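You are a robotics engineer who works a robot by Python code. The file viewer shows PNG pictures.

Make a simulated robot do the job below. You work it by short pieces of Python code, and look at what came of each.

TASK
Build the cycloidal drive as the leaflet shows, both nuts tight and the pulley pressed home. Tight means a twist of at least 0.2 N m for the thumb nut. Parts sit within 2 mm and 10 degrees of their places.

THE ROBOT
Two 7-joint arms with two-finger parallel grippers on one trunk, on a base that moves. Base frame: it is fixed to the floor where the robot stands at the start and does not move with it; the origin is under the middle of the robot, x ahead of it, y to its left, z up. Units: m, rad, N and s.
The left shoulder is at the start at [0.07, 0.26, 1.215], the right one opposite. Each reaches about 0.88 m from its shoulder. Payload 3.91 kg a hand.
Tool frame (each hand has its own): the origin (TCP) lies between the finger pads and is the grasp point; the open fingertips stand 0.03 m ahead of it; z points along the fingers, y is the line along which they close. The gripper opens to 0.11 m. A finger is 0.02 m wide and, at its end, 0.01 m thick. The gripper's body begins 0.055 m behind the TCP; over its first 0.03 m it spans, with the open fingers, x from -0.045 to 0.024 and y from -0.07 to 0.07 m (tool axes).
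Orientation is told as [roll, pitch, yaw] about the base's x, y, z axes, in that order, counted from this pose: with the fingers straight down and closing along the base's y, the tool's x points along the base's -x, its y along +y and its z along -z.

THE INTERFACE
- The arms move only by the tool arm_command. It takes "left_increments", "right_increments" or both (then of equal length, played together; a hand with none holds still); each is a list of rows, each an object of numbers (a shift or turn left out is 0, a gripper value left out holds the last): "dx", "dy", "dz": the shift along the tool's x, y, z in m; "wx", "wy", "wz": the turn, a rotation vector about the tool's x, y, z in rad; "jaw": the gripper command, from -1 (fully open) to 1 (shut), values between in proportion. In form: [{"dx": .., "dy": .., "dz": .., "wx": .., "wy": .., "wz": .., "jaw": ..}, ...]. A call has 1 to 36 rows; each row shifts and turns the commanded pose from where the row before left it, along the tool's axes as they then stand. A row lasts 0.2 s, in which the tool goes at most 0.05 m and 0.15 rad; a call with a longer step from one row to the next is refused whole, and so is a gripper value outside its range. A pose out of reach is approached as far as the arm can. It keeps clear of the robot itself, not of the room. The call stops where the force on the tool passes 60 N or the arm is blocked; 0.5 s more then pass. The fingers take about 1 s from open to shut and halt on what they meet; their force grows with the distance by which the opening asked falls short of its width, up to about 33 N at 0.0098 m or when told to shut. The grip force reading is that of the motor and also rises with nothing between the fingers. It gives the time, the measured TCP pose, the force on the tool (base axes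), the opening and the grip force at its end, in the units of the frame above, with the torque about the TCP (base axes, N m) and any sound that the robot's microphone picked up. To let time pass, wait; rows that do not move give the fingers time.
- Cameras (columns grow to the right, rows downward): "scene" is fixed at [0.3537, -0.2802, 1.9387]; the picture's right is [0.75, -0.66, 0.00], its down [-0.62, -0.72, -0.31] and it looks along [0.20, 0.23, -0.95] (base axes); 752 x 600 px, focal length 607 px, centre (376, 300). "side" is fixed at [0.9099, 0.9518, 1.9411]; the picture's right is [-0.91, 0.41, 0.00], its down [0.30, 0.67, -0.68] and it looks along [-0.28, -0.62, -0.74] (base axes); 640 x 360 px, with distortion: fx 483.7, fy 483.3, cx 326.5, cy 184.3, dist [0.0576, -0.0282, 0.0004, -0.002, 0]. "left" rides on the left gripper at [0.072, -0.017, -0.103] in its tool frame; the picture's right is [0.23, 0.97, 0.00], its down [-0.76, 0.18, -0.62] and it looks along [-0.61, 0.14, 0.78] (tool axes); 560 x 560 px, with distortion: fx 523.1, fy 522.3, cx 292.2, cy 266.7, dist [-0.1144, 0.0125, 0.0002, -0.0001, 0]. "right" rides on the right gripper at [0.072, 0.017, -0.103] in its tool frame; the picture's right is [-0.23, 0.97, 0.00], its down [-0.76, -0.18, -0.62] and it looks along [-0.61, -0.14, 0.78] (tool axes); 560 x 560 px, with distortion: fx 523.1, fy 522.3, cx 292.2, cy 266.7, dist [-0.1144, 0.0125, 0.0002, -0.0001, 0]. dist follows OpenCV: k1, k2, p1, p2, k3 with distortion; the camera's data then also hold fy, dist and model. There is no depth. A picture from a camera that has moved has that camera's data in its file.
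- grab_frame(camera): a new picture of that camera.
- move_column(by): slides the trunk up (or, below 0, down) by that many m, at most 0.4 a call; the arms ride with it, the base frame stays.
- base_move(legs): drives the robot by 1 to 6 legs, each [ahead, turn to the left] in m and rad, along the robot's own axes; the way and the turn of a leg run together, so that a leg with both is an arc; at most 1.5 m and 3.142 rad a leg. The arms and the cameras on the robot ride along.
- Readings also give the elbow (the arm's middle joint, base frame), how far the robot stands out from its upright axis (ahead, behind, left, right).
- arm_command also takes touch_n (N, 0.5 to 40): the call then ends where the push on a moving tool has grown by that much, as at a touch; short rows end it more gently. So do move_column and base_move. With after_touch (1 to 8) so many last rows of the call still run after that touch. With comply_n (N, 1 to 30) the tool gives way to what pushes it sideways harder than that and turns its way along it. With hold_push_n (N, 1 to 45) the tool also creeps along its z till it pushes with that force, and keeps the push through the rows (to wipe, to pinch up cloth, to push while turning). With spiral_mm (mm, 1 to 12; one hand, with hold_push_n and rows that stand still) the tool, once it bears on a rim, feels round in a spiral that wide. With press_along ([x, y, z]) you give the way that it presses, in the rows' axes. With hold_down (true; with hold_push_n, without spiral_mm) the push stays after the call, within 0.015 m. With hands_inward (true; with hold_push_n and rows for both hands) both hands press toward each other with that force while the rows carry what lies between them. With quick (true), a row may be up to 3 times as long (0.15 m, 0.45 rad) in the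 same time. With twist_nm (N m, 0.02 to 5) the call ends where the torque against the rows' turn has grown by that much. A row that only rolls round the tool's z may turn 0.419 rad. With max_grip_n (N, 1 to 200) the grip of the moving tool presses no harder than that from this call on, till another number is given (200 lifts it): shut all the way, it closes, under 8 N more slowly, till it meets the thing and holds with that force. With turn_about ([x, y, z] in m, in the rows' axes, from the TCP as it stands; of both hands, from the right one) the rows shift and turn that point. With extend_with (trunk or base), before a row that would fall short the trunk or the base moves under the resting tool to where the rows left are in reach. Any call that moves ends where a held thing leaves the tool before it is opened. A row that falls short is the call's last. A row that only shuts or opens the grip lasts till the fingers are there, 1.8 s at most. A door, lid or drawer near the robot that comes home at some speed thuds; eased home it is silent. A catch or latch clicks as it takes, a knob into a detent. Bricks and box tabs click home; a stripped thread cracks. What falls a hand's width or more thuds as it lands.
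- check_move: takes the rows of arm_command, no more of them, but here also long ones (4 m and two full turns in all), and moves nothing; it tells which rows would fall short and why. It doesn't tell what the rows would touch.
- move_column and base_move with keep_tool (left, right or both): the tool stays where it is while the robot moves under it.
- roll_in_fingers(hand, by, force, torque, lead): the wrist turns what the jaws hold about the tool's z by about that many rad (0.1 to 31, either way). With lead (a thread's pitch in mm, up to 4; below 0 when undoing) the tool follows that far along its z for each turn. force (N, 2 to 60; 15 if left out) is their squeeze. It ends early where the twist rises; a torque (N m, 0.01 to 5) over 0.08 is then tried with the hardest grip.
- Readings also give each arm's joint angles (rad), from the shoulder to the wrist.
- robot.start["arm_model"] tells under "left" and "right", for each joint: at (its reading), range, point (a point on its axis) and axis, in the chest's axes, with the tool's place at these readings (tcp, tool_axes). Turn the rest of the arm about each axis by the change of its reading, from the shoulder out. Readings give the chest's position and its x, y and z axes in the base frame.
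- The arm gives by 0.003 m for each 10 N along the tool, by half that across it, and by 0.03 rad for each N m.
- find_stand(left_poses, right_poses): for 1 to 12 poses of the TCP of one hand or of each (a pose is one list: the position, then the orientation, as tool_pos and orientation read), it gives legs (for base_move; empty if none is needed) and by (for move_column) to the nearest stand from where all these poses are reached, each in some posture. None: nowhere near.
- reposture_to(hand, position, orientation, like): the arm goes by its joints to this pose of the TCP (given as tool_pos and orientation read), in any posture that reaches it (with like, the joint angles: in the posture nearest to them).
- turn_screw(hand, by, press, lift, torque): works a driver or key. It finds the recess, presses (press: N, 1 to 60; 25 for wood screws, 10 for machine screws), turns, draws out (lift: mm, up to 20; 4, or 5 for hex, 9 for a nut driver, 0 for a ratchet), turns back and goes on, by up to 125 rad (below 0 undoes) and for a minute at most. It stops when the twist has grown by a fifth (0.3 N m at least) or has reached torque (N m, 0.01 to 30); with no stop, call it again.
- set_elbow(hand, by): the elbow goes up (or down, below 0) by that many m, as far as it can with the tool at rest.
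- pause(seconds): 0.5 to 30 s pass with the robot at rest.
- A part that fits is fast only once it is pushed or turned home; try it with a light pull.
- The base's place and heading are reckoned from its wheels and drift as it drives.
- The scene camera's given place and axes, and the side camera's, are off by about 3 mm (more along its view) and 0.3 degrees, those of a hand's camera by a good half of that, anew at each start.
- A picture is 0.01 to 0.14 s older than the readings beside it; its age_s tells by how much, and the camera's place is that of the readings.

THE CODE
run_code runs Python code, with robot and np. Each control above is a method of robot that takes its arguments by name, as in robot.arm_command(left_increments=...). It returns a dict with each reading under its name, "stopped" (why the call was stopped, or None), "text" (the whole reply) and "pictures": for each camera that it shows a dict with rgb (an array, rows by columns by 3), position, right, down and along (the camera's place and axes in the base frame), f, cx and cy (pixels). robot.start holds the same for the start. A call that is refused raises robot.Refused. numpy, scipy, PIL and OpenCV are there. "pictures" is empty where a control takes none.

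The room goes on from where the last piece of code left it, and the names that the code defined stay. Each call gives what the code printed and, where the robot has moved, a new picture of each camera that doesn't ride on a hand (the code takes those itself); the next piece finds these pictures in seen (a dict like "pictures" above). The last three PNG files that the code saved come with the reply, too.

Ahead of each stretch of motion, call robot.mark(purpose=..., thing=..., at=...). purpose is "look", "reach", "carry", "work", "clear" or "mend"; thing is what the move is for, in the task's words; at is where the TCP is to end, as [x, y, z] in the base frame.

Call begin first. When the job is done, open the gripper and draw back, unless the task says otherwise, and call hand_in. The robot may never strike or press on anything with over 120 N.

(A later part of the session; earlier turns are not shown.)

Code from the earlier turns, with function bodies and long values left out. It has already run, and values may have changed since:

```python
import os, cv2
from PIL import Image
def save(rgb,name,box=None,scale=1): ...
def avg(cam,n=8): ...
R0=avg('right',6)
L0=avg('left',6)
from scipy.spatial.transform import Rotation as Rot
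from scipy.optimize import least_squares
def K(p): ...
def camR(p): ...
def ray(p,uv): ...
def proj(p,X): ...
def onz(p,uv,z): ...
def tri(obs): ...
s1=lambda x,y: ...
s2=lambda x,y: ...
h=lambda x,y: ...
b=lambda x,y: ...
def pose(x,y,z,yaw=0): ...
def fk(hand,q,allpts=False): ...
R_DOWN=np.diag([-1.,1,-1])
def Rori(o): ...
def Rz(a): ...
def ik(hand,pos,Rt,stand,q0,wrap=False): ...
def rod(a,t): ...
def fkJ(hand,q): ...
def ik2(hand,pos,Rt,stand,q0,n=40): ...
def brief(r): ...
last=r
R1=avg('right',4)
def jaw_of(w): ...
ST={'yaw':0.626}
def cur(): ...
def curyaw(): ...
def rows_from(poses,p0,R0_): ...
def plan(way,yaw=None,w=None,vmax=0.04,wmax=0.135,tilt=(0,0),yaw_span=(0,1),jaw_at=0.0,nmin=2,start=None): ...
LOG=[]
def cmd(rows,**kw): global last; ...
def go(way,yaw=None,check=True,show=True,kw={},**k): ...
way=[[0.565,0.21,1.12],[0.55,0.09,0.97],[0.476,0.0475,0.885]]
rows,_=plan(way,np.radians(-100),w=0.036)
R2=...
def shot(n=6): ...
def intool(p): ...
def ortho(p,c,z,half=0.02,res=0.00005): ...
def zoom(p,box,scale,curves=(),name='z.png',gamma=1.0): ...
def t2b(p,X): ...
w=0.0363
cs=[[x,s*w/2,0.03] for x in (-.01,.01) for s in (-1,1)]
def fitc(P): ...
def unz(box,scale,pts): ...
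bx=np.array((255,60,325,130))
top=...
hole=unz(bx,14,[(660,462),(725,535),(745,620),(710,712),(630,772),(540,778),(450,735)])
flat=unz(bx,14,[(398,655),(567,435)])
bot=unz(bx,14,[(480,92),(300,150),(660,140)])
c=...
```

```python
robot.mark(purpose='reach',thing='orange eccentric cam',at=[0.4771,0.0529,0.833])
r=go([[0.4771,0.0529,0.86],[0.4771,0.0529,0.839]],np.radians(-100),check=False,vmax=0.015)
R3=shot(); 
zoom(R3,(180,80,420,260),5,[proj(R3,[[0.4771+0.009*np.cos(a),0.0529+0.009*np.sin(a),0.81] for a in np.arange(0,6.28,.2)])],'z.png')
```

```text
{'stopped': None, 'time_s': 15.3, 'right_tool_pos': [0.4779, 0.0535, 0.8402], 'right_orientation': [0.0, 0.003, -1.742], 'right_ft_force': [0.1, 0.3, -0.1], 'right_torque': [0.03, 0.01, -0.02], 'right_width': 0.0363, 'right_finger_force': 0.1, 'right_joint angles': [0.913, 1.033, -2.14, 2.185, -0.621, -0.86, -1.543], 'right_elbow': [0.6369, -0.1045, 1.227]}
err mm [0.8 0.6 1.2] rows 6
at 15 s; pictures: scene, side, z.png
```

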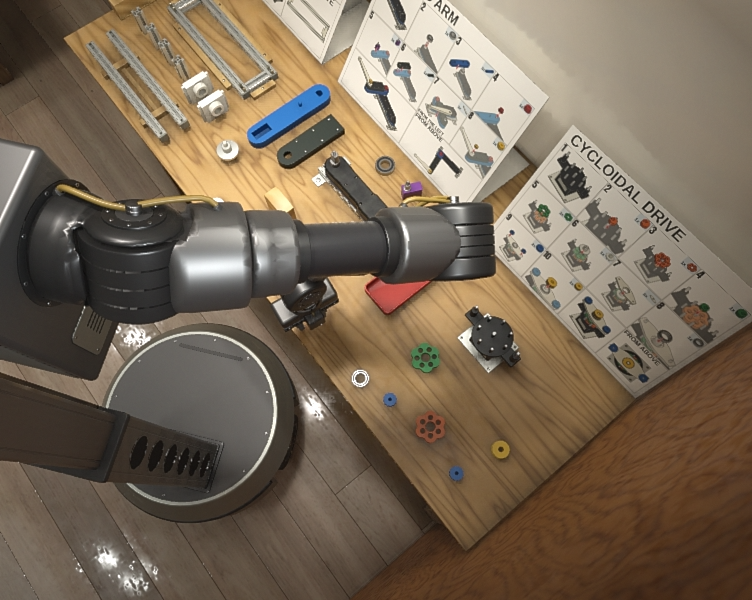

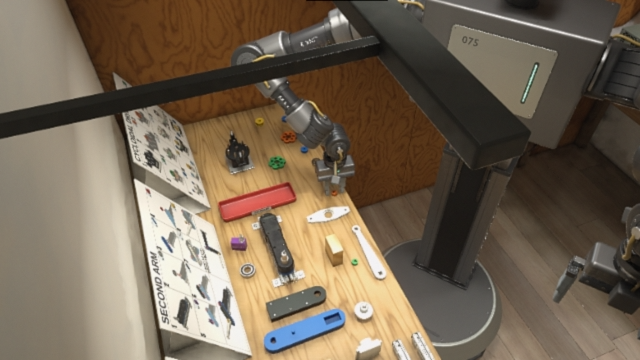

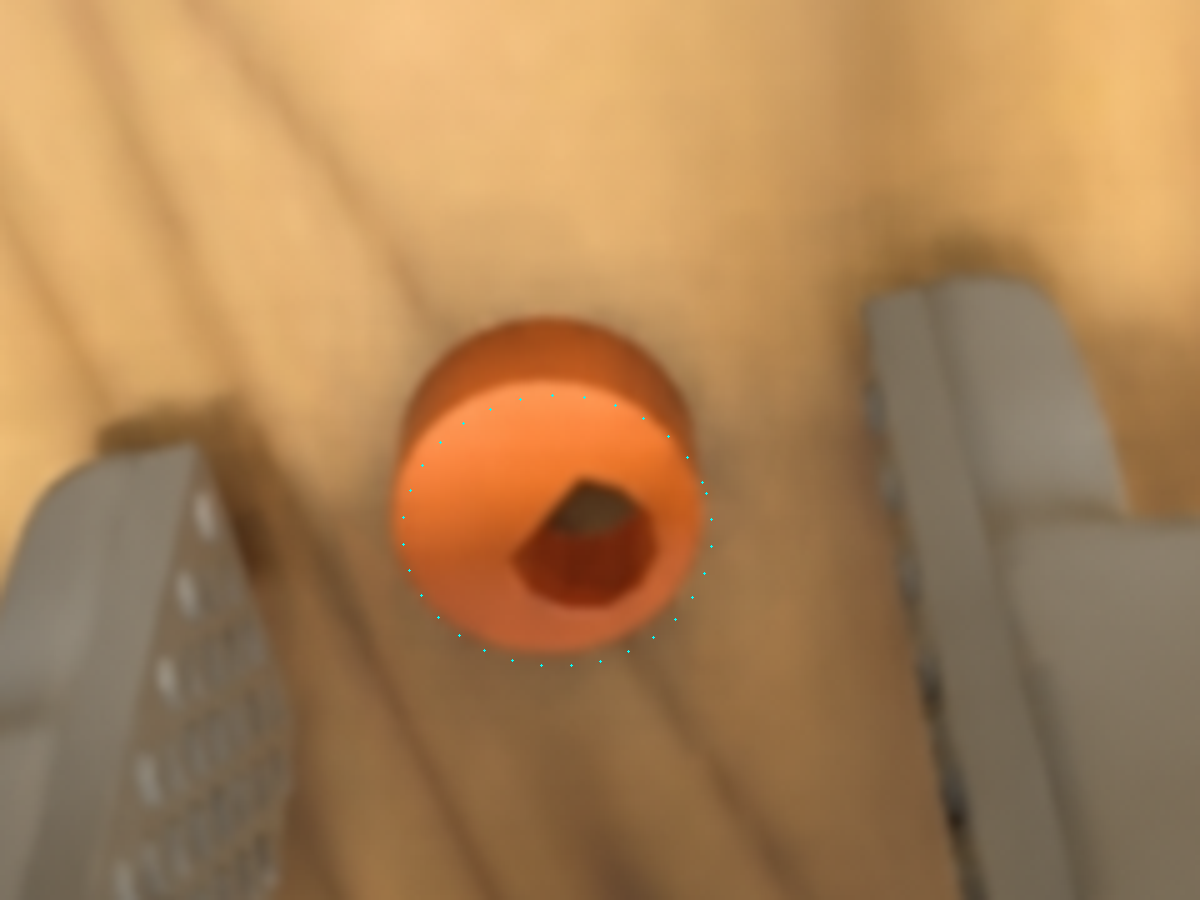

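```python
r=cmd([dict(dz=0.001)]*11,touch_n=2.0); brief(r); print(r['text'][:400])
R4=shot(); 
zoom(R4,(180,80,420,260),5,[proj(R4,[[0.4771+0.009*np.cos(a),0.0529+0.009*np.sin(a),0.81] for a in np.arange(0,6.28,.2)])],'z.png')
```

```text
{'stopped': "stopped in row 11 (right hand): the force on the tool changed by as much as was asked; the commanded pose now lies on the row's line, as far along as the tool got", 'time_s': 18.1, 'right_tool_pos': [0.478, 0.0549, 0.8305], 'right_orientation': [-0.001, 0.003, -1.742], 'right_ft_force': [0.2, -0.4, 1.2], 'right_torque': [0.0, 0.01, 0.03], 'right_width': 0.0363, 'right_finger_force': 0.0, 'right_joint angles': [0.89, 1.023, -2.136, 2.155, -0.59, -0.853, -1.571], 'right_elbow': [0.6352, -0.1042, 1.2217]}
time_s: 18.1
left_tool_pos: [0.375, 0.798, 1.2778]
left_orientation: [0.001, 0.001, 0.625]
left_ft_force: [0.0, 0.5, -0.2]
left_torque: [0.02, 0.0, 0.0]
left_width: 0.1101
left_finger_force: 0.1
left_joint angles: [2.166, 0.607, -2.025, 1.602, -1.47, 0.476, 2.48]
left_elbow: [0.1314, 0.7917, 1.544]
right_tool_pos: [0.478, 0.0549, 0.8305]
right_orientation: [-0.001, 0.003, -1.742]
right_ft_force: [
at 18 s; pictures: scene, side, z.png
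```

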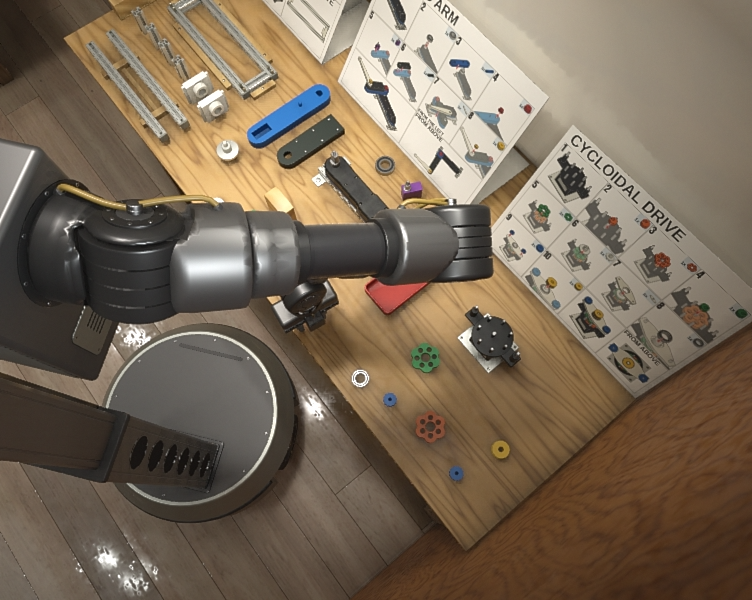

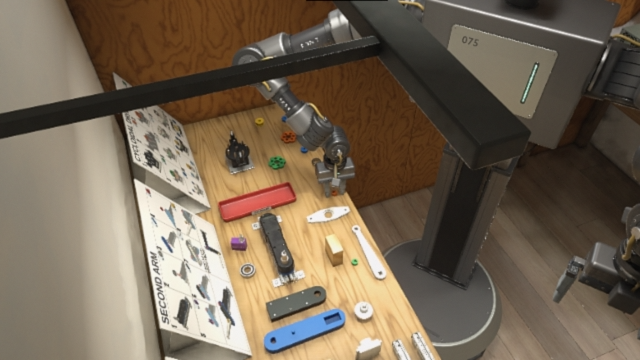

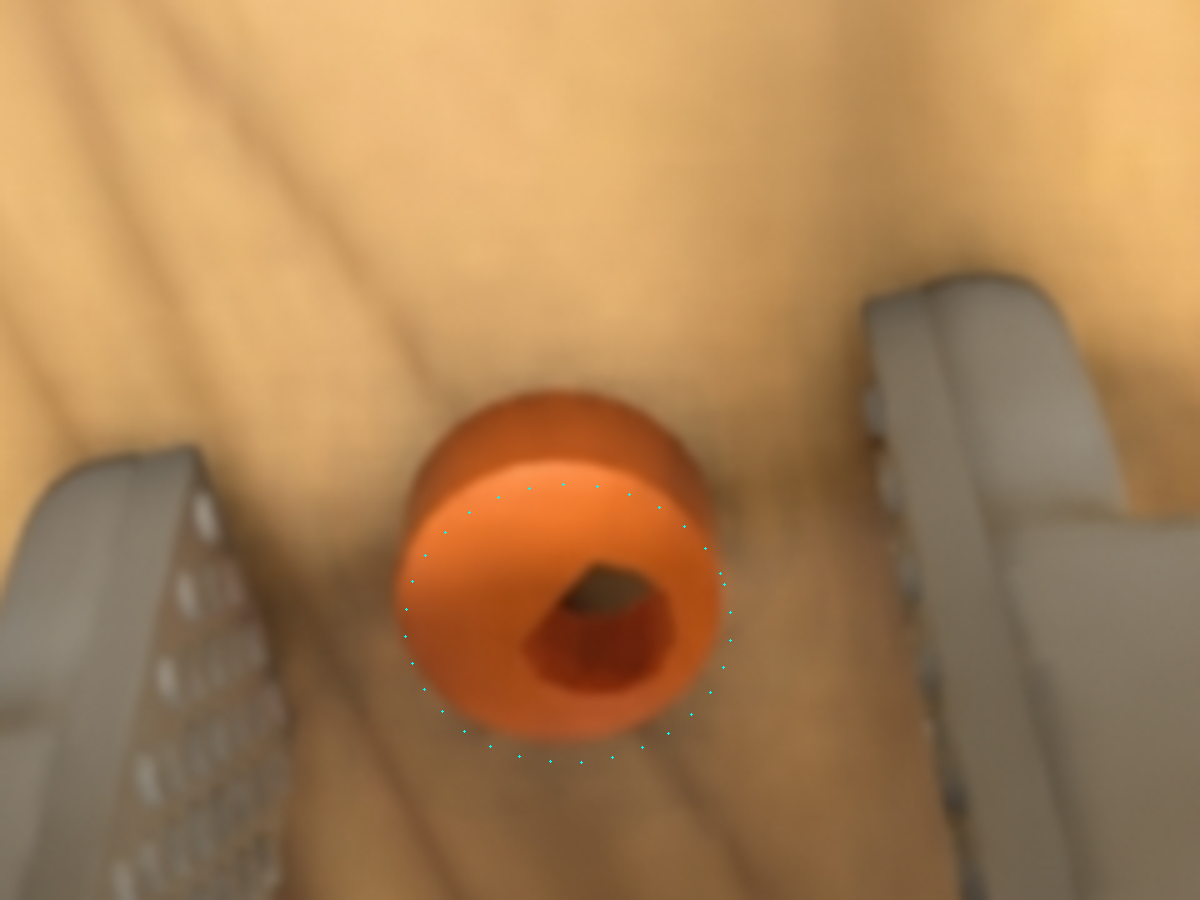

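```python
from scipy.ndimage import map_coordinates, gaussian_filter
def edge_pts(p,X,Nrm,rng=4,chan=None,sign=0,sig=0.7):
    """for 3D curve points X with outward normals Nrm, find the image edge along the normal"""
    im=p['rgb'].astype(float)
    uv=proj(p,X); n=proj(p,X+Nrm*1e-4)-uv
    # image normal from tangent
    Tn=np.cross(Nrm,[0,0,1.]) if p.get('_ax') is None else np.cross(Nrm,p['_ax'])
    t=proj(p,X+Tn*1e-4)-uv; t/=np.linalg.norm(t,axis=1)[:,None]
    nn=np.c_[t[:,1],-t[:,0]]; nn*=np.sign((nn*n).sum(1))[:,None]
    s=np.arange(-rng,rng+.01,0.125)
    U=uv[:,None,:]+nn[:,None,:]*s[None,:,None]
    if chan is None: ch=[gaussian_filter(im[...,i],sig) for i in range(3)]
    else: ch=[gaussian_filter(im@np.array(chan,float),sig)]
    V=np.stack([map_coordinates(c,[U[...,1],U[...,0]],order=3,mode='nearest') for c in ch],-1)
    G=np.gradient(V,0.125,axis=1)
    g=np.linalg.norm(G,axis=2) if sign==0 else sign*G[...,0]
    i=g.argmax(1); ok=(i>0)&(i<len(s)-1)
    return uv+nn*s[i][:,None],nn,g.max(1)*ok
def circ(c,r,z,a):
    return np.c_[c[0]+r*np.cos(a),c[1]+r*np.sin(a),np.full(len(a),z)],np.c_[np.cos(a),np.sin(a),0*a]
def fit_circle_img(p,c,r,z,a=None,rng=5,fixr=False,**k):
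    if a is None: a=np.arange(0,2*np.pi,0.1)
    c=np.array(c[:2],float)
    for it in range(3):
        X,N=circ(c,r,z,a); e,nn,g=edge_pts(p,X,N,rng if it==0 else 2,**k)
        P=onz(p,e[g>0],z)[:,:2]
        s=least_squares(lambda x:(np.linalg.norm(P-x[:2],axis=1)-(r if fixr else x[2]))*1e3,np.r_[c,r],loss='cauchy',f_scale=0.15,x_scale=1e-3)
        c=s.x[:2]; r=r if fixr else s.x[2]
    return c,r,np.median(np.abs(s.fun)),e[g>0]
for p,c0 in ((R2,(.4767,.0522)),(R3,(.4767,.0525)),(R4,(.4767,.0525))):
    c,rr,sd,e=fit_circle_img(p,c0,0.009,0.808); print(c*1e3,rr*1e3,sd,p['tp'])
zoom(R4,(240,140,350,250),9,[e],'z.png')
```

```text
[476.7542  52.5233] 8.79982342337516 0.08256987323496459 [0.4749 0.0454 0.8836]
[476.4876  53.0177] 9.044135671686895 0.03702048147324541 [0.4779 0.0535 0.8402]
[476.7383  53.3199] 9.045933373406692 0.03289466357065535 [0.478  0.0549 0.8305]
at 18 s; pictures: z.png
```

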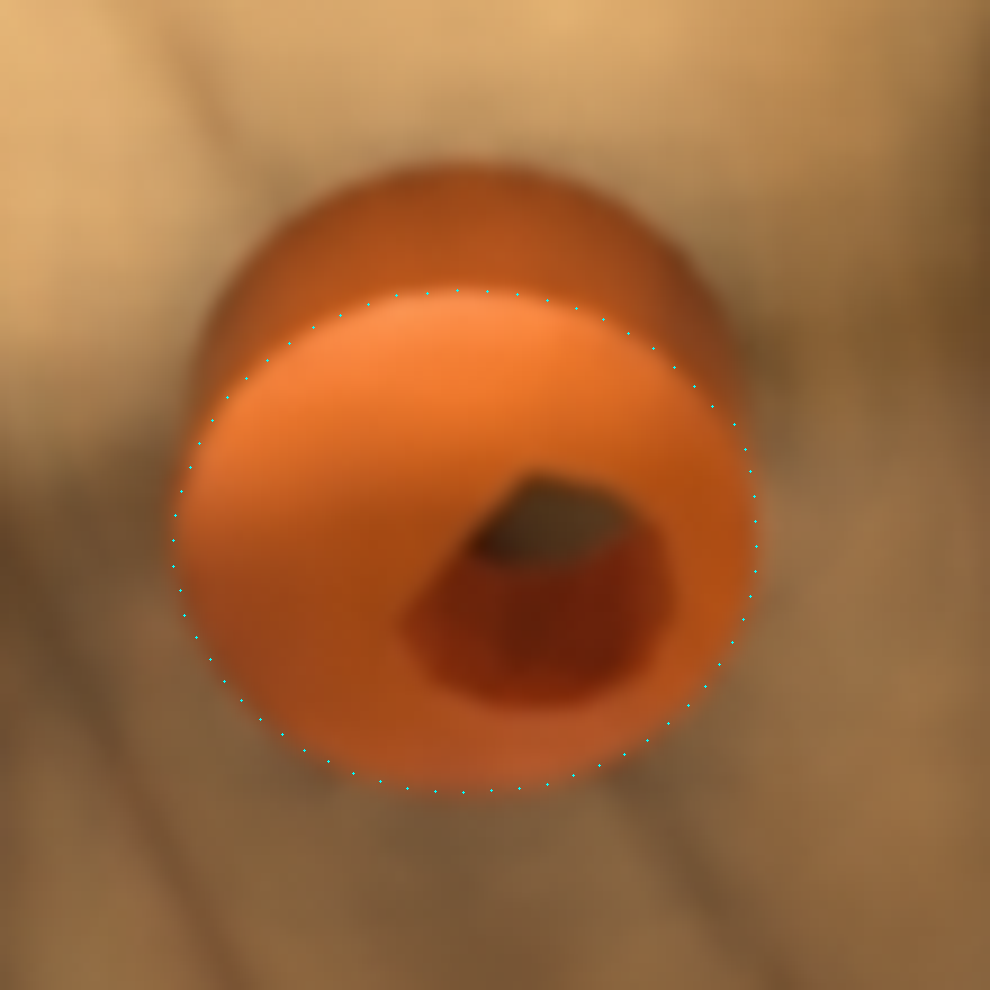

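```python
CMD={'p':np.array(last['right_tool_pos'],float),'R':Rori(last['right_orientation'])}
def meas(): return np.array(last['right_tool_pos'],float),Rori(last['right_orientation'])
def cur(): return CMD['p'].copy(),CMD['R'].copy()
def curyaw():
    y=Rot.from_matrix(CMD['R']@R_DOWN.T).as_euler('xyz')[2]; return y+2*np.pi*round((ST['yaw']-y)/(2*np.pi))
def sync(): CMD['p'],CMD['R']=meas()
def cmd(rows,**kw):
    global last
    r=robot.arm_command(right_increments=rows,**kw); last=r; LOG.append(r)
    p,Rm=CMD['p'].copy(),CMD['R'].copy(); p0=p.copy()
    for row in rows:
        p=p+Rm@np.array([row.get('dx',0),row.get('dy',0),row.get('dz',0)])
        Rm=Rm@Rot.from_rotvec([row.get('wx',0),row.get('wy',0),row.get('wz',0)]).as_matrix()
    if r['stopped'] or any(k in kw for k in ('hold_push_n','comply_n')): sync()
    else: CMD['p'],CMD['R']=p,Rm
    return r
def extra(r):
    t=r['text'].split('\n'); 
    print([x for x in t if not x.startswith(('left_','right_','chest','stands','robot x','trunk','time_s'))])
robot.mark(purpose='reach',thing='orange eccentric cam',at=[0.4767,0.0533,0.8313])
rows,_=plan([[0.4767,0.0533,0.8313]],np.radians(-100),nmin=1)
rows=[{k:sum(r_[k] for r_ in rows) for k in rows[0]}]+[dict(jaw=1.0)]
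r=cmd(rows,max_grip_n=20); brief(r); extra(r)
R5=shot(); c,rr,sd,e=fit_circle_img(R5,(.4767,.0533),0.009,0.808); print(c*1e3,rr*1e3,sd)
zoom(R5,(220,130,370,260),8,[e],'z.png')
```

```text
{'stopped': None, 'time_s': 19.4, 'right_tool_pos': [0.476, 0.0524, 0.8296], 'right_orientation': [0.001, 0.004, -1.753], 'right_ft_force': [0.4, 0.2, -0.2], 'right_torque': [0.03, -0.01, 0.01], 'right_width': 0.0168, 'right_finger_force': 18.9, 'right_joint angles': [0.885, 1.028, -2.135, 2.161, -0.585, -0.859, -1.569], 'right_elbow': [0.6375, -0.108, 1.2207]}
["right joints allow a turn about the tool's z of: [4.538, -1.396]"]
[474.7525  54.0477] 9.058585870680293 0.034370433641299665
at 19 s; pictures: scene, side, z.png
```

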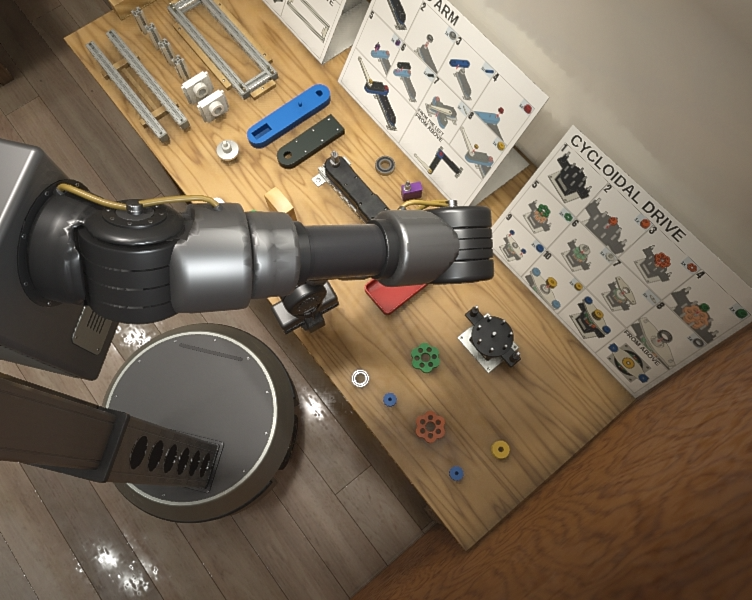

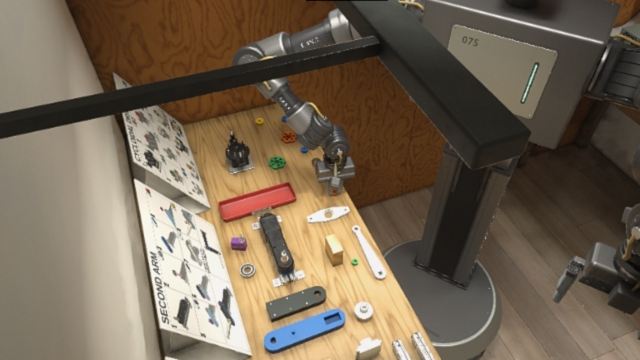

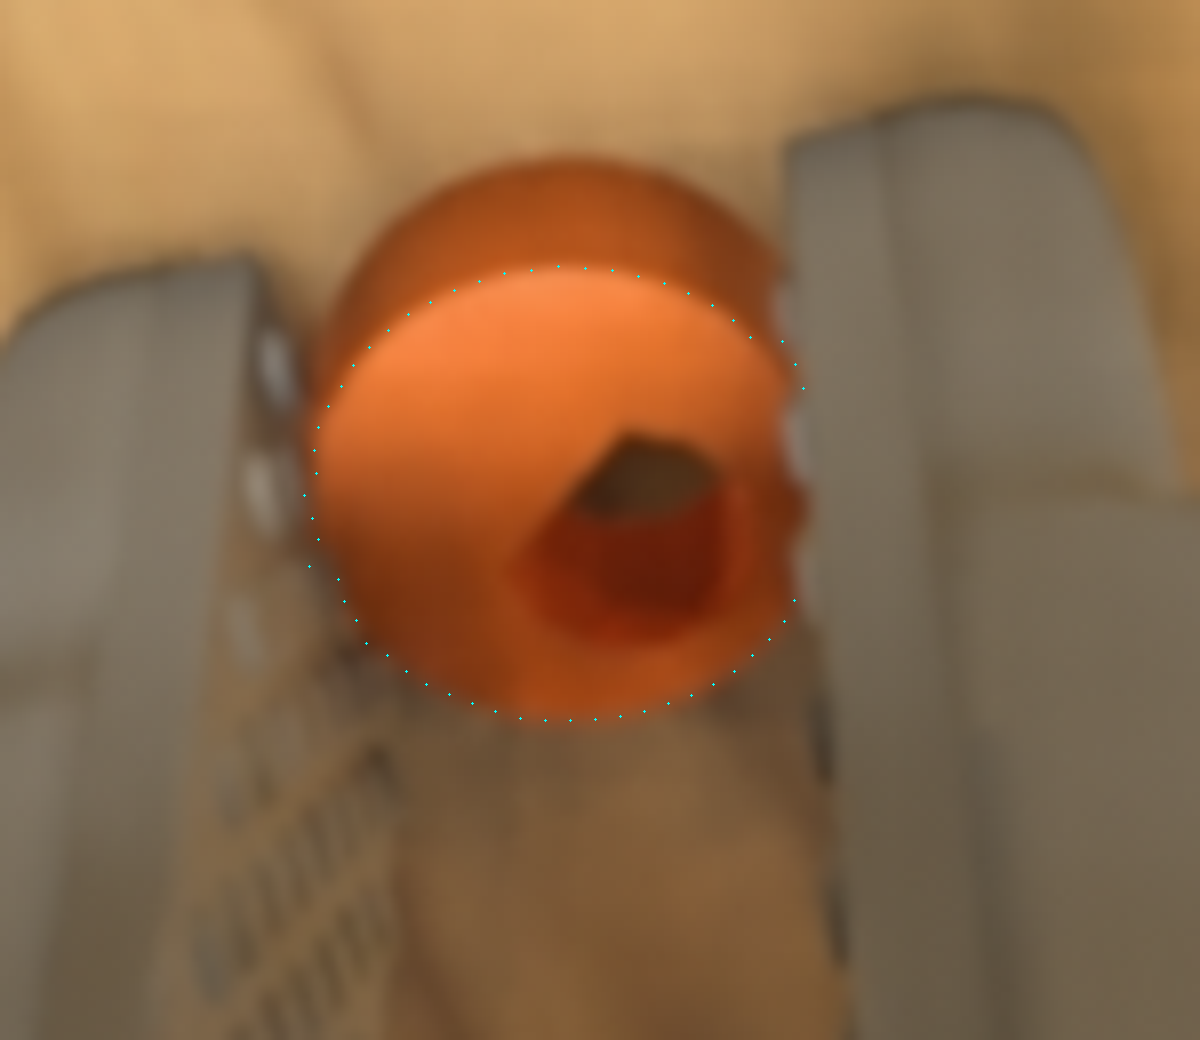

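```python
def cam_in_tool(p): return intool(p)
for p in (R2,R3,R4,R5):
    a,b_=intool(p); print(a*1e3,Rot.from_matrix(b_).as_rotvec())
c0=(0.49,0.075)
def og(p):
    o=ortho(p,c0,0.80,half=0.03,res=0.0002).astype(np.float32).mean(2)
    o=np.log(o+5); return (gaussian_filter(o,1)-gaussian_filter(o,6)).astype(np.float32)
ims=[og(p) for p in (R2,R3,R4,R5)]
Image.fromarray(np.clip(np.hstack(ims)*1500+128,0,255).astype(np.uint8)).resize((1600,400)).save('z.png')
m=np.zeros(ims[0].shape,np.uint8); m[10:290,10:150]=1
for i in (0,1,3):
    try:
        cc,Wm=cv2.findTransformECC(ims[2],ims[i],np.eye(2,3,dtype=np.float32),cv2.MOTION_EUCLIDEAN,(3,200,1e-6),m,3); print(i,cc,Wm@[150,80,1]-[150,80],Wm[1,0])
    except Exception as e: print(i,'fail')
for r_ in LOG: print(r_['right_joint angles'],r_['right_tool_pos'],r_['right_orientation'],r_['chest position'],r_['robot x, y, heading'])
```

```text
[  72.2882   17.1293 -102.4528] [-0.4769 -0.6042  1.7257]
[  73.3568   16.9021 -102.9804] [-0.4786 -0.602   1.7248]
[  72.3845   16.4599 -102.8998] [-0.4789 -0.6014  1.7242]
[  73.5933   15.907  -104.4906] [-0.4786 -0.6052  1.7232]
0 fail
1 fail
3 fail
[1.028, 1.077, -2.178, 2.334, -0.78, -0.88, -1.384] [0.4749, 0.0454, 0.8836] [-0.001, -0.006, -1.742] [0.1151, 0.2198, 1.3712] [0.1181, 0.2232, 0.633]
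[0.913, 1.033, -2.14, 2.185, -0.621, -0.86, -1.543] [0.4779, 0.0535, 0.8402] [0.0, 0.003, -1.742] [0.115, 0.2198, 1.3711] [0.1181, 0.2232, 0.633]
[0.89, 1.023, -2.136, 2.155, -0.59, -0.853, -1.571] [0.478, 0.0549, 0.8305] [-0.001, 0.003, -1.742] [0.1151, 0.2198, 1.3711] [0.1181, 0.2232, 0.633]
[0.885, 1.028, -2.135, 2.161, -0.585, -0.859, -1.569] [0.476, 0.0524, 0.8296] [0.001, 0.004, -1.753] [0.115, 0.2199, 1.3711] [0.1181, 0.2232, 0.633]
at 19 s; pictures: z.png
```

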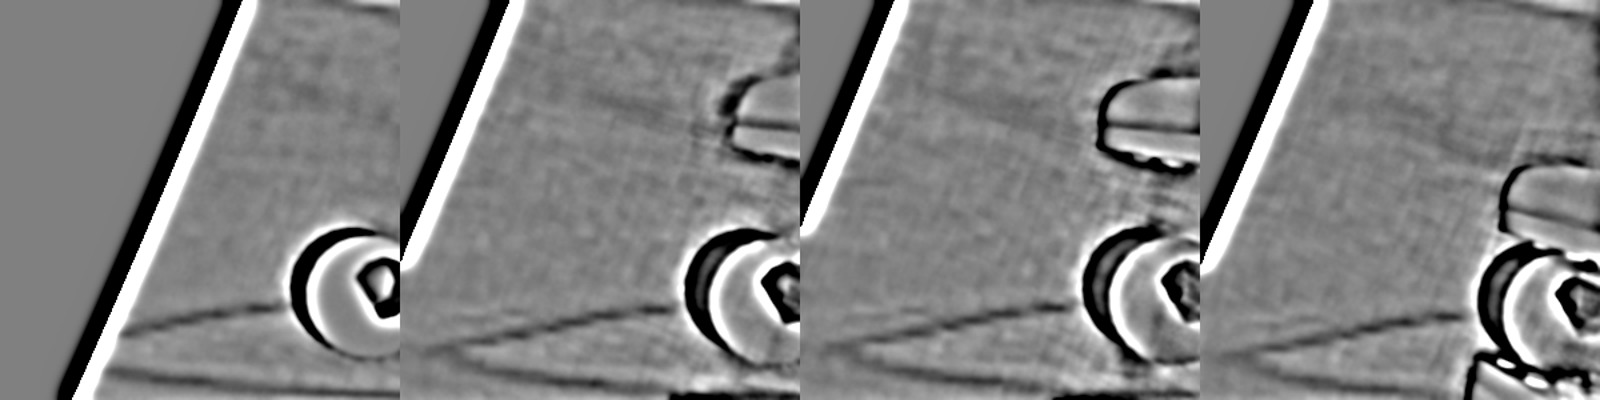

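```python
ps=[R2,R3,R4,R5]
offs=[intool(p) for p in ps]
Rct=Rot.from_matrix([o[1] for o in offs]).mean().as_matrix(); pct=np.mean([o[0] for o in offs],0)
def tcp_from_cam(p):
    Rt=camR(p)@Rct.T; return p['position']-Rt@pct,Rt
def fk_base(r_):
    t,a=fk('right',r_['right_joint angles']); C=np.array(r_['chest axes']).T
    return C@t+r_['chest position'],C@a
eul=lambda Rt:Rot.from_matrix(Rt@R_DOWN.T).as_euler('xyz')
for p,r_ in zip(ps,LOG):
    t,Rt=tcp_from_cam(p); t2,R2_=fk_base(r_)
    print('read',p['tp']*1e3,p['to'],'\n cam',t*1e3,eul(Rt),'\n fk ',t2*1e3,eul(R2_))
for i in range(3):
    g=robot.grab_frame(camera='right')['pictures']['right']; print(g['position'],g['along'],g['age_s'])
```

```text
read [474.9  45.4 883.6] [-0.001 -0.006 -1.742] 
 cam [475.1208  44.8004 882.8351] [-0.0019 -0.0056 -1.7436] 
 fk  [474.318   45.1435 883.4455] [-0.0027 -0.0042 -1.7439]
read [477.9  53.5 840.2] [ 0.     0.003 -1.742] 
 cam [478.3959  53.9166 839.9271] [ 0.001   0.0034 -1.7419] 
 fk  [477.7081  52.814  838.7199] [ 0.0016  0.004  -1.7425]
read [478.   54.9 830.5] [-0.001  0.003 -1.742] 
 cam [477.9778  54.4146 830.1334] [ 0.0003  0.0035 -1.7411] 
 fk  [476.8688  52.7678 829.3885] [-0.0001  0.0031 -1.7427]
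read [476.   52.4 829.6] [ 0.001  0.004 -1.753] 
 cam [475.3092  53.0686 831.0091] [-0.0004  0.0026 -1.7524] 
 fk  [475.1228  51.4775 830.3961] [ 0.      0.004  -1.7504]
[0.5048 0.1215 0.9344] [-0.2494 -0.5692 -0.7835] 0.08
[0.5048 0.1215 0.9344] [-0.2494 -0.5692 -0.7835] 0.08
[0.5048 0.1215 0.9344] [-0.2494 -0.5692 -0.7835] 0.08
at 19 s; pictures: none, as the robot has not moved
```

```python
def meas():
    g=robot.grab_frame(camera='right')['pictures']['right']; return tcp_from_cam(g)
def shot(n=6):
    robot.grab_frame(camera='right')
    p=avg('right',n); p['tp'],Rt=tcp_from_cam(p); p['to']=eul(Rt); p['w']=last['right_width']; p['rd']=np.array(last['right_tool_pos']); return p
for p in ps:
    p['rd']=p['tp']; p['tp'],Rt=tcp_from_cam(p); p['to']=eul(Rt)
CMD['R']=Rori([0.0,0.003,-1.752]); CMD['p']=np.array([0.4762,0.0529,0.831])
way=[[0.485,0.045,0.885],[0.62,-0.09,0.96],[0.695,-0.198,0.965]]
rows,_=plan(way,np.radians(-130)); c=robot.check_move(right_increments=rows); print(len(rows),c['text'])
if 'short' not in c['text']:
    robot.mark(purpose='carry',thing='orange eccentric cam',at=way[-1])
    r=go(way,np.radians(-130),check=False)
    B1=shot(8); print(B1['tp'],B1['to']); save(B1['rgb'],'r.png',(0,0,560,400),2.5)
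```

```text
12 every row is in reach
{'stopped': None, 'time_s': 22.3, 'right_tool_pos': [0.6954, -0.1977, 0.9635], 'right_orientation': [0.0, 0.004, -2.262], 'right_ft_force': [-1.0, 0.1, 0.0], 'right_torque': [-0.02, 0.02, 0.03], 'right_width': 0.0168, 'right_finger_force': 18.5, 'right_joint angles': [1.3, 1.728, -1.922, 1.67, -0.948, -0.016, -1.894], 'right_elbow': [0.5199, -0.2739, 1.3691]}
err mm [ 0.4  0.3 -1.5] rows 12
[ 0.6949 -0.1982  0.9644] [-0.0001  0.0034 -2.2608]
at 22 s; pictures: scene, side, r.png
```

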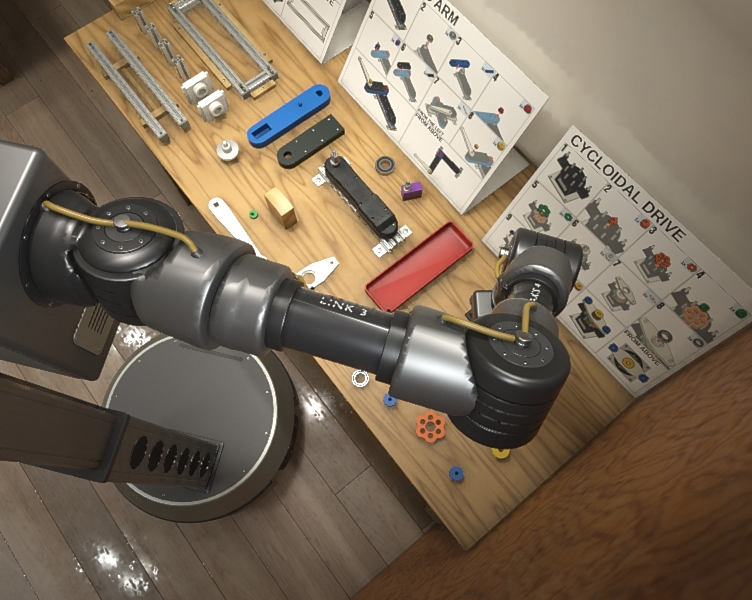

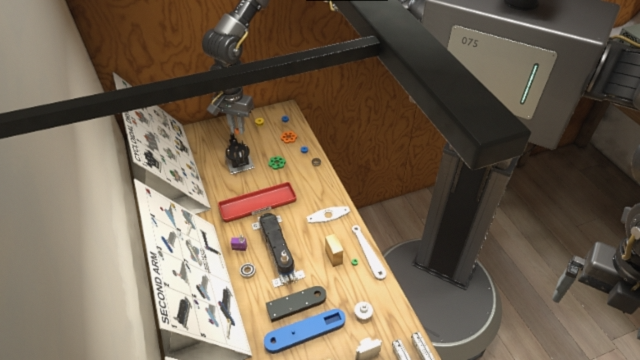

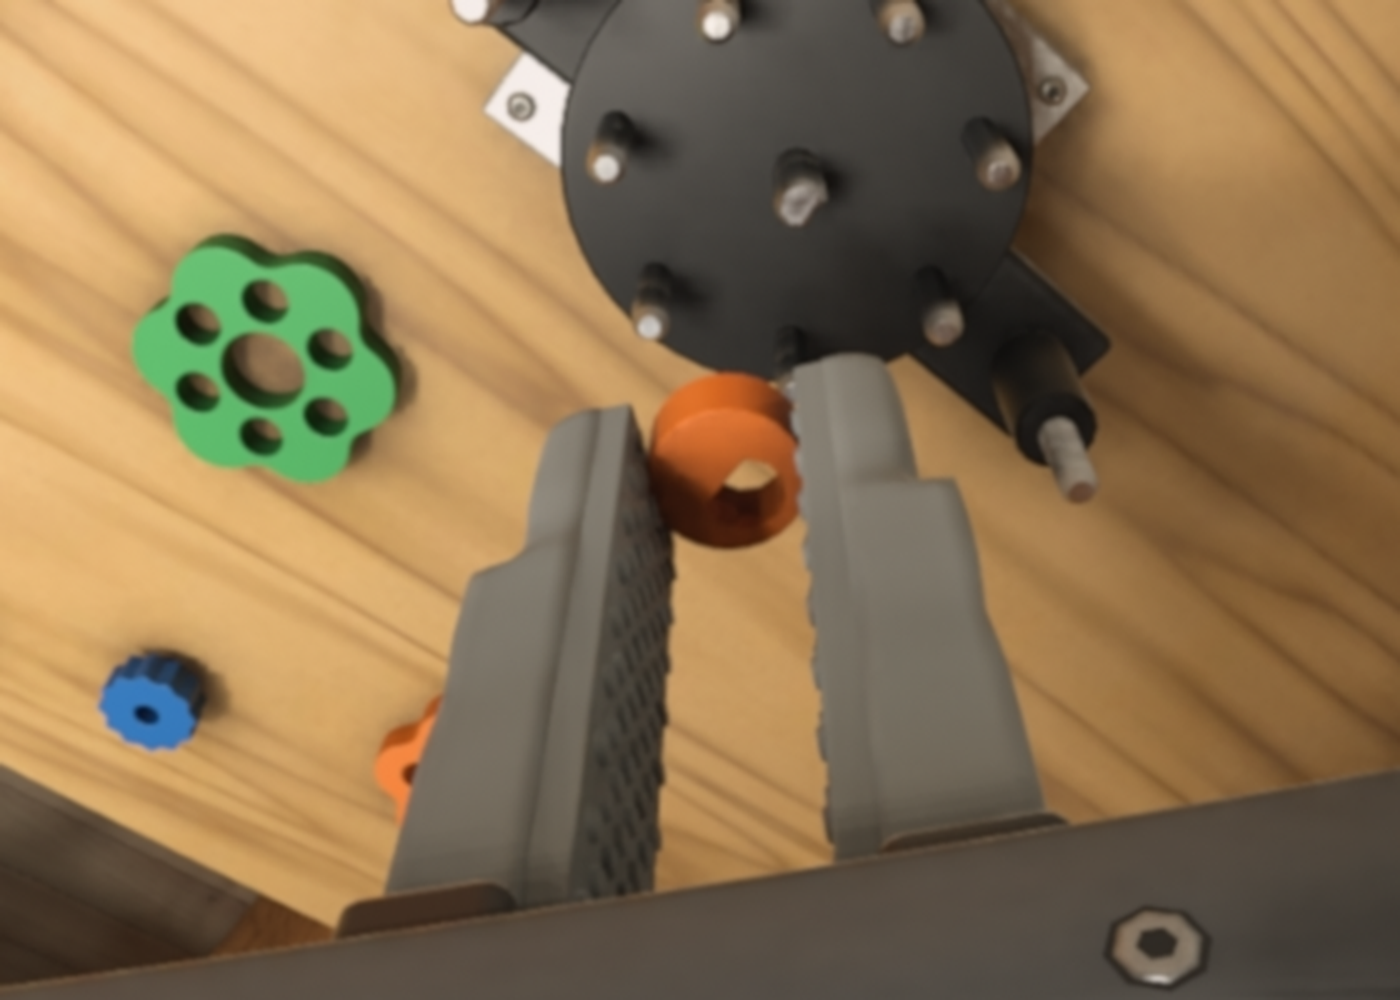

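```python
B1=shot(20)
zoom(B1,(295,45,345,100),18,[],'z.png',gamma=0.7)
zoom(B1,(170,0,450,210),5,[],'z2.png',gamma=0.6)
o=ortho(B1,(0.70,-0.205),0.876,half=0.04,res=0.00008); Image.fromarray((255*(o/255.)**.7).astype(np.uint8)).save('z3.png')
```

```text
at 22 s; pictures: z.png, z2.png, z3.png
```

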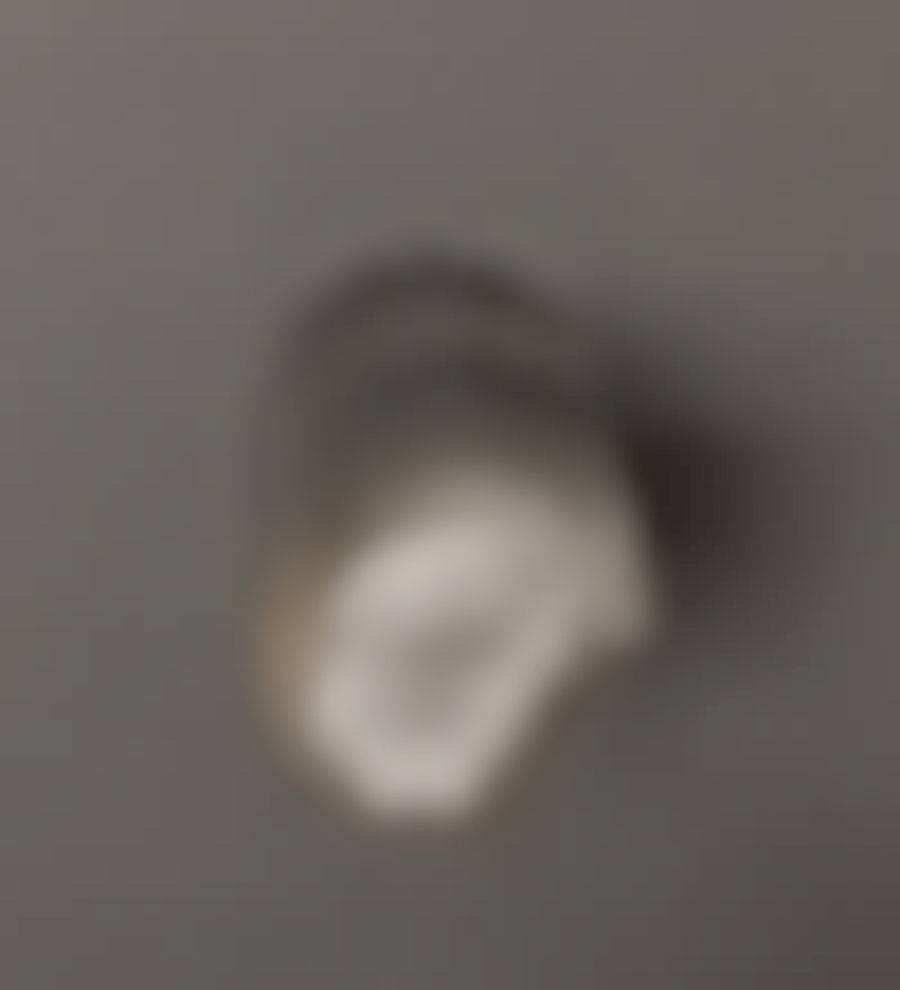

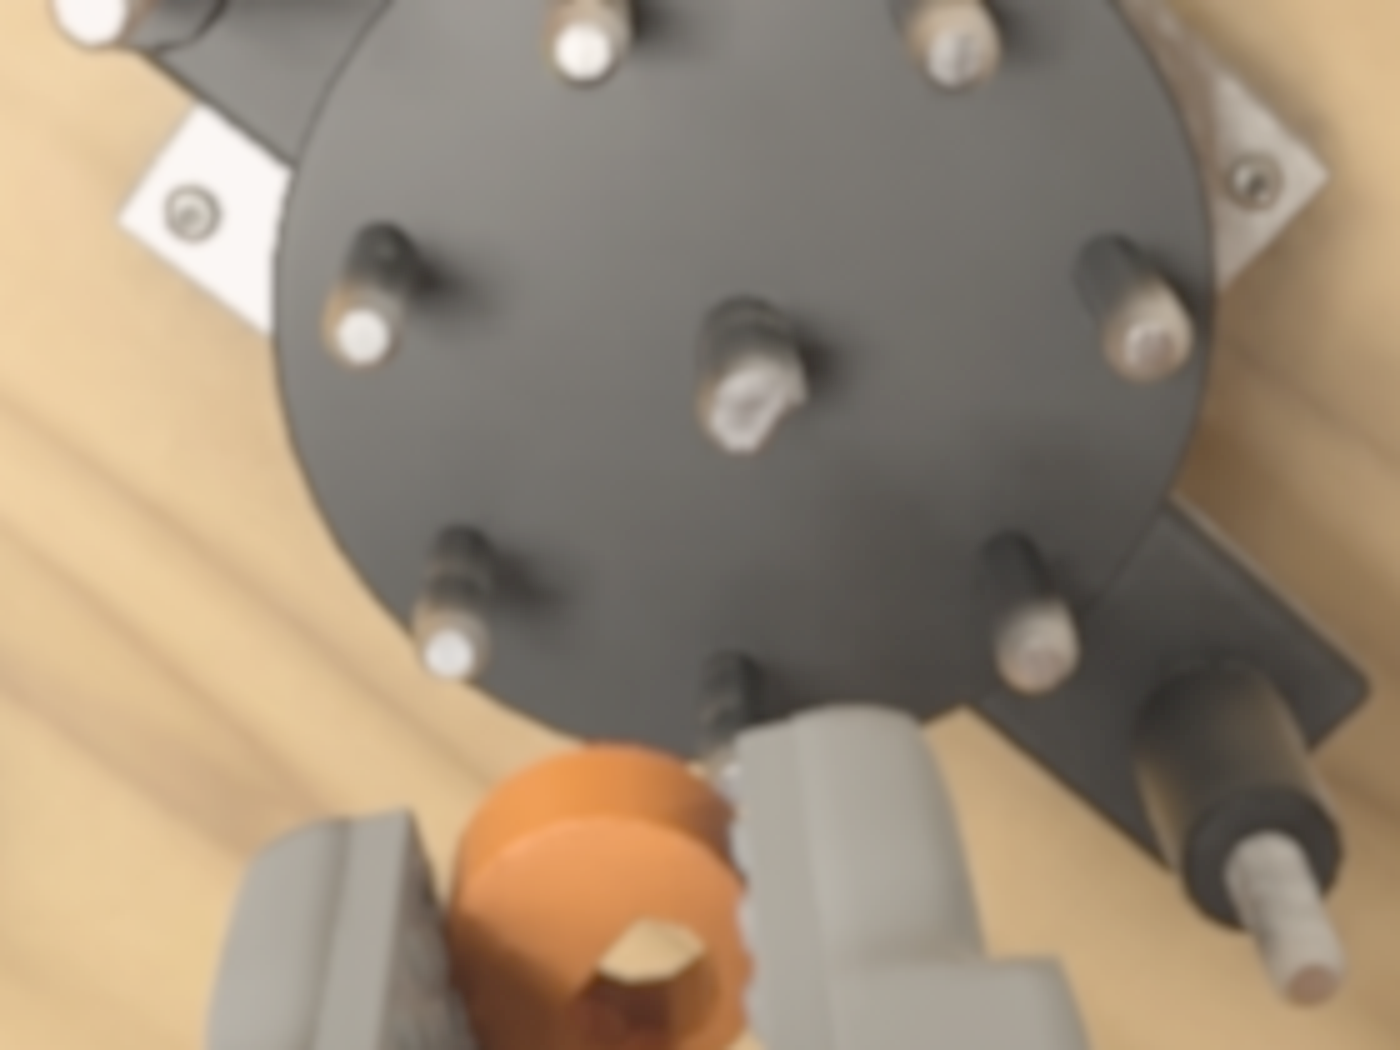

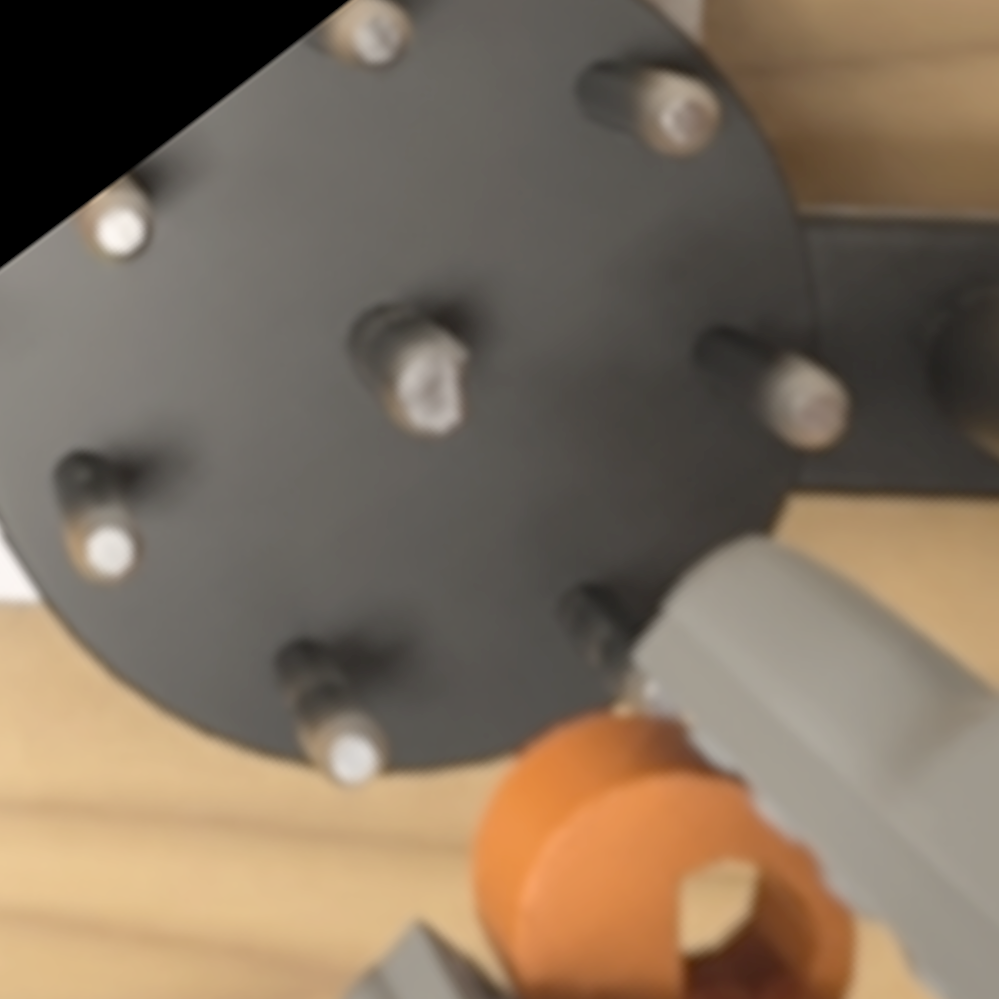

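```python
bx=np.array((170,0,450,210))
tops={0:(1036,660),6:None,5:(449,653),4:(362,336),3:(583,51),2:(955,50),1:(1148,346)}
ks=[k for k,v in tops.items() if v]; uvp=unz(bx,5,[tops[k] for k in ks])
for z in (0.870,0.873,0.876,0.879):
    P=onz(B1,uvp,z); c,rr,sd=fitc(P); ang=np.degrees(np.arctan2(P[:,1]-c[1],P[:,0]-c[0]))-np.array(ks)*360/7
    print(z,c*1e3,rr*1e3,sd*1e3,(ang+180)%360-180)
# in-hand frame: treat the tool as the world (z flipped so that top is up)
def hand_view(p):
    q=dict(p); F=np.diag([1.,-1,-1]) # x, -y, -z
    q['position']=F@pct; M=F@Rct; q['right'],q['down'],q['along']=M[:,0],M[:,1],M[:,2]; return q
def h2t(X): return np.array(X)*[1,-1,-1]
for p in (R5,B1):
    q=hand_view(p)
    for z in (-0.022,-0.023,-0.024):
        c,rr,sd,e=fit_circle_img(q,(0.001,0.0),0.009,z,rng=6); print(z,c*1e3,rr*1e3,sd)
o=ortho(hand_view(R5),(0,0),-0.023,half=0.012,res=0.000025); Image.fromarray((255*(o/255.)**.7).astype(np.uint8)).save('z.png')
o=ortho(hand_view(B1),(0,0),-0.023,half=0.012,res=0.000025); Image.fromarray((255*(o/255.)**.7).astype(np.uint8)).save('z2.png')
```

```text
0.87 [ 706.5307 -202.1771] 30.41110165885174 0.1600434866488142 [-92.2467 -91.6466 -91.4193 -91.7356 -91.7256 -92.012 ]
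0.873 [ 707.2488 -201.4285] 29.950094559432916 0.15761736001944682 [-92.2467 -91.6466 -91.4193 -91.7356 -91.7256 -92.012 ]
0.876 [ 707.9669 -200.68  ] 29.48908745999951 0.15519123339013302 [-92.2467 -91.6466 -91.4193 -91.7356 -91.7256 -92.012 ]
0.879 [ 708.685  -199.9315] 29.02808036058143 0.1527651067607682 [-92.2467 -91.6466 -91.4193 -91.7356 -91.7256 -92.012 ]
-0.022 [1.3772 0.5579] 8.993396106837244 0.041009827817432495
-0.023 [0.8035 0.6943] 9.065589210940054 0.039693901208249886
-0.024 [0.2333 0.832 ] 9.136154030590948 0.03886506383106621
-0.022 [1.4823 0.6098] 8.951798186407798 0.03971691705867246
-0.023 [0.9126 0.7458] 9.021032101918909 0.04077453368834562
-0.024 [0.3379 0.8806] 9.089829028994199 0.04473346499607282
at 22 s; pictures: z.png, z2.png
```

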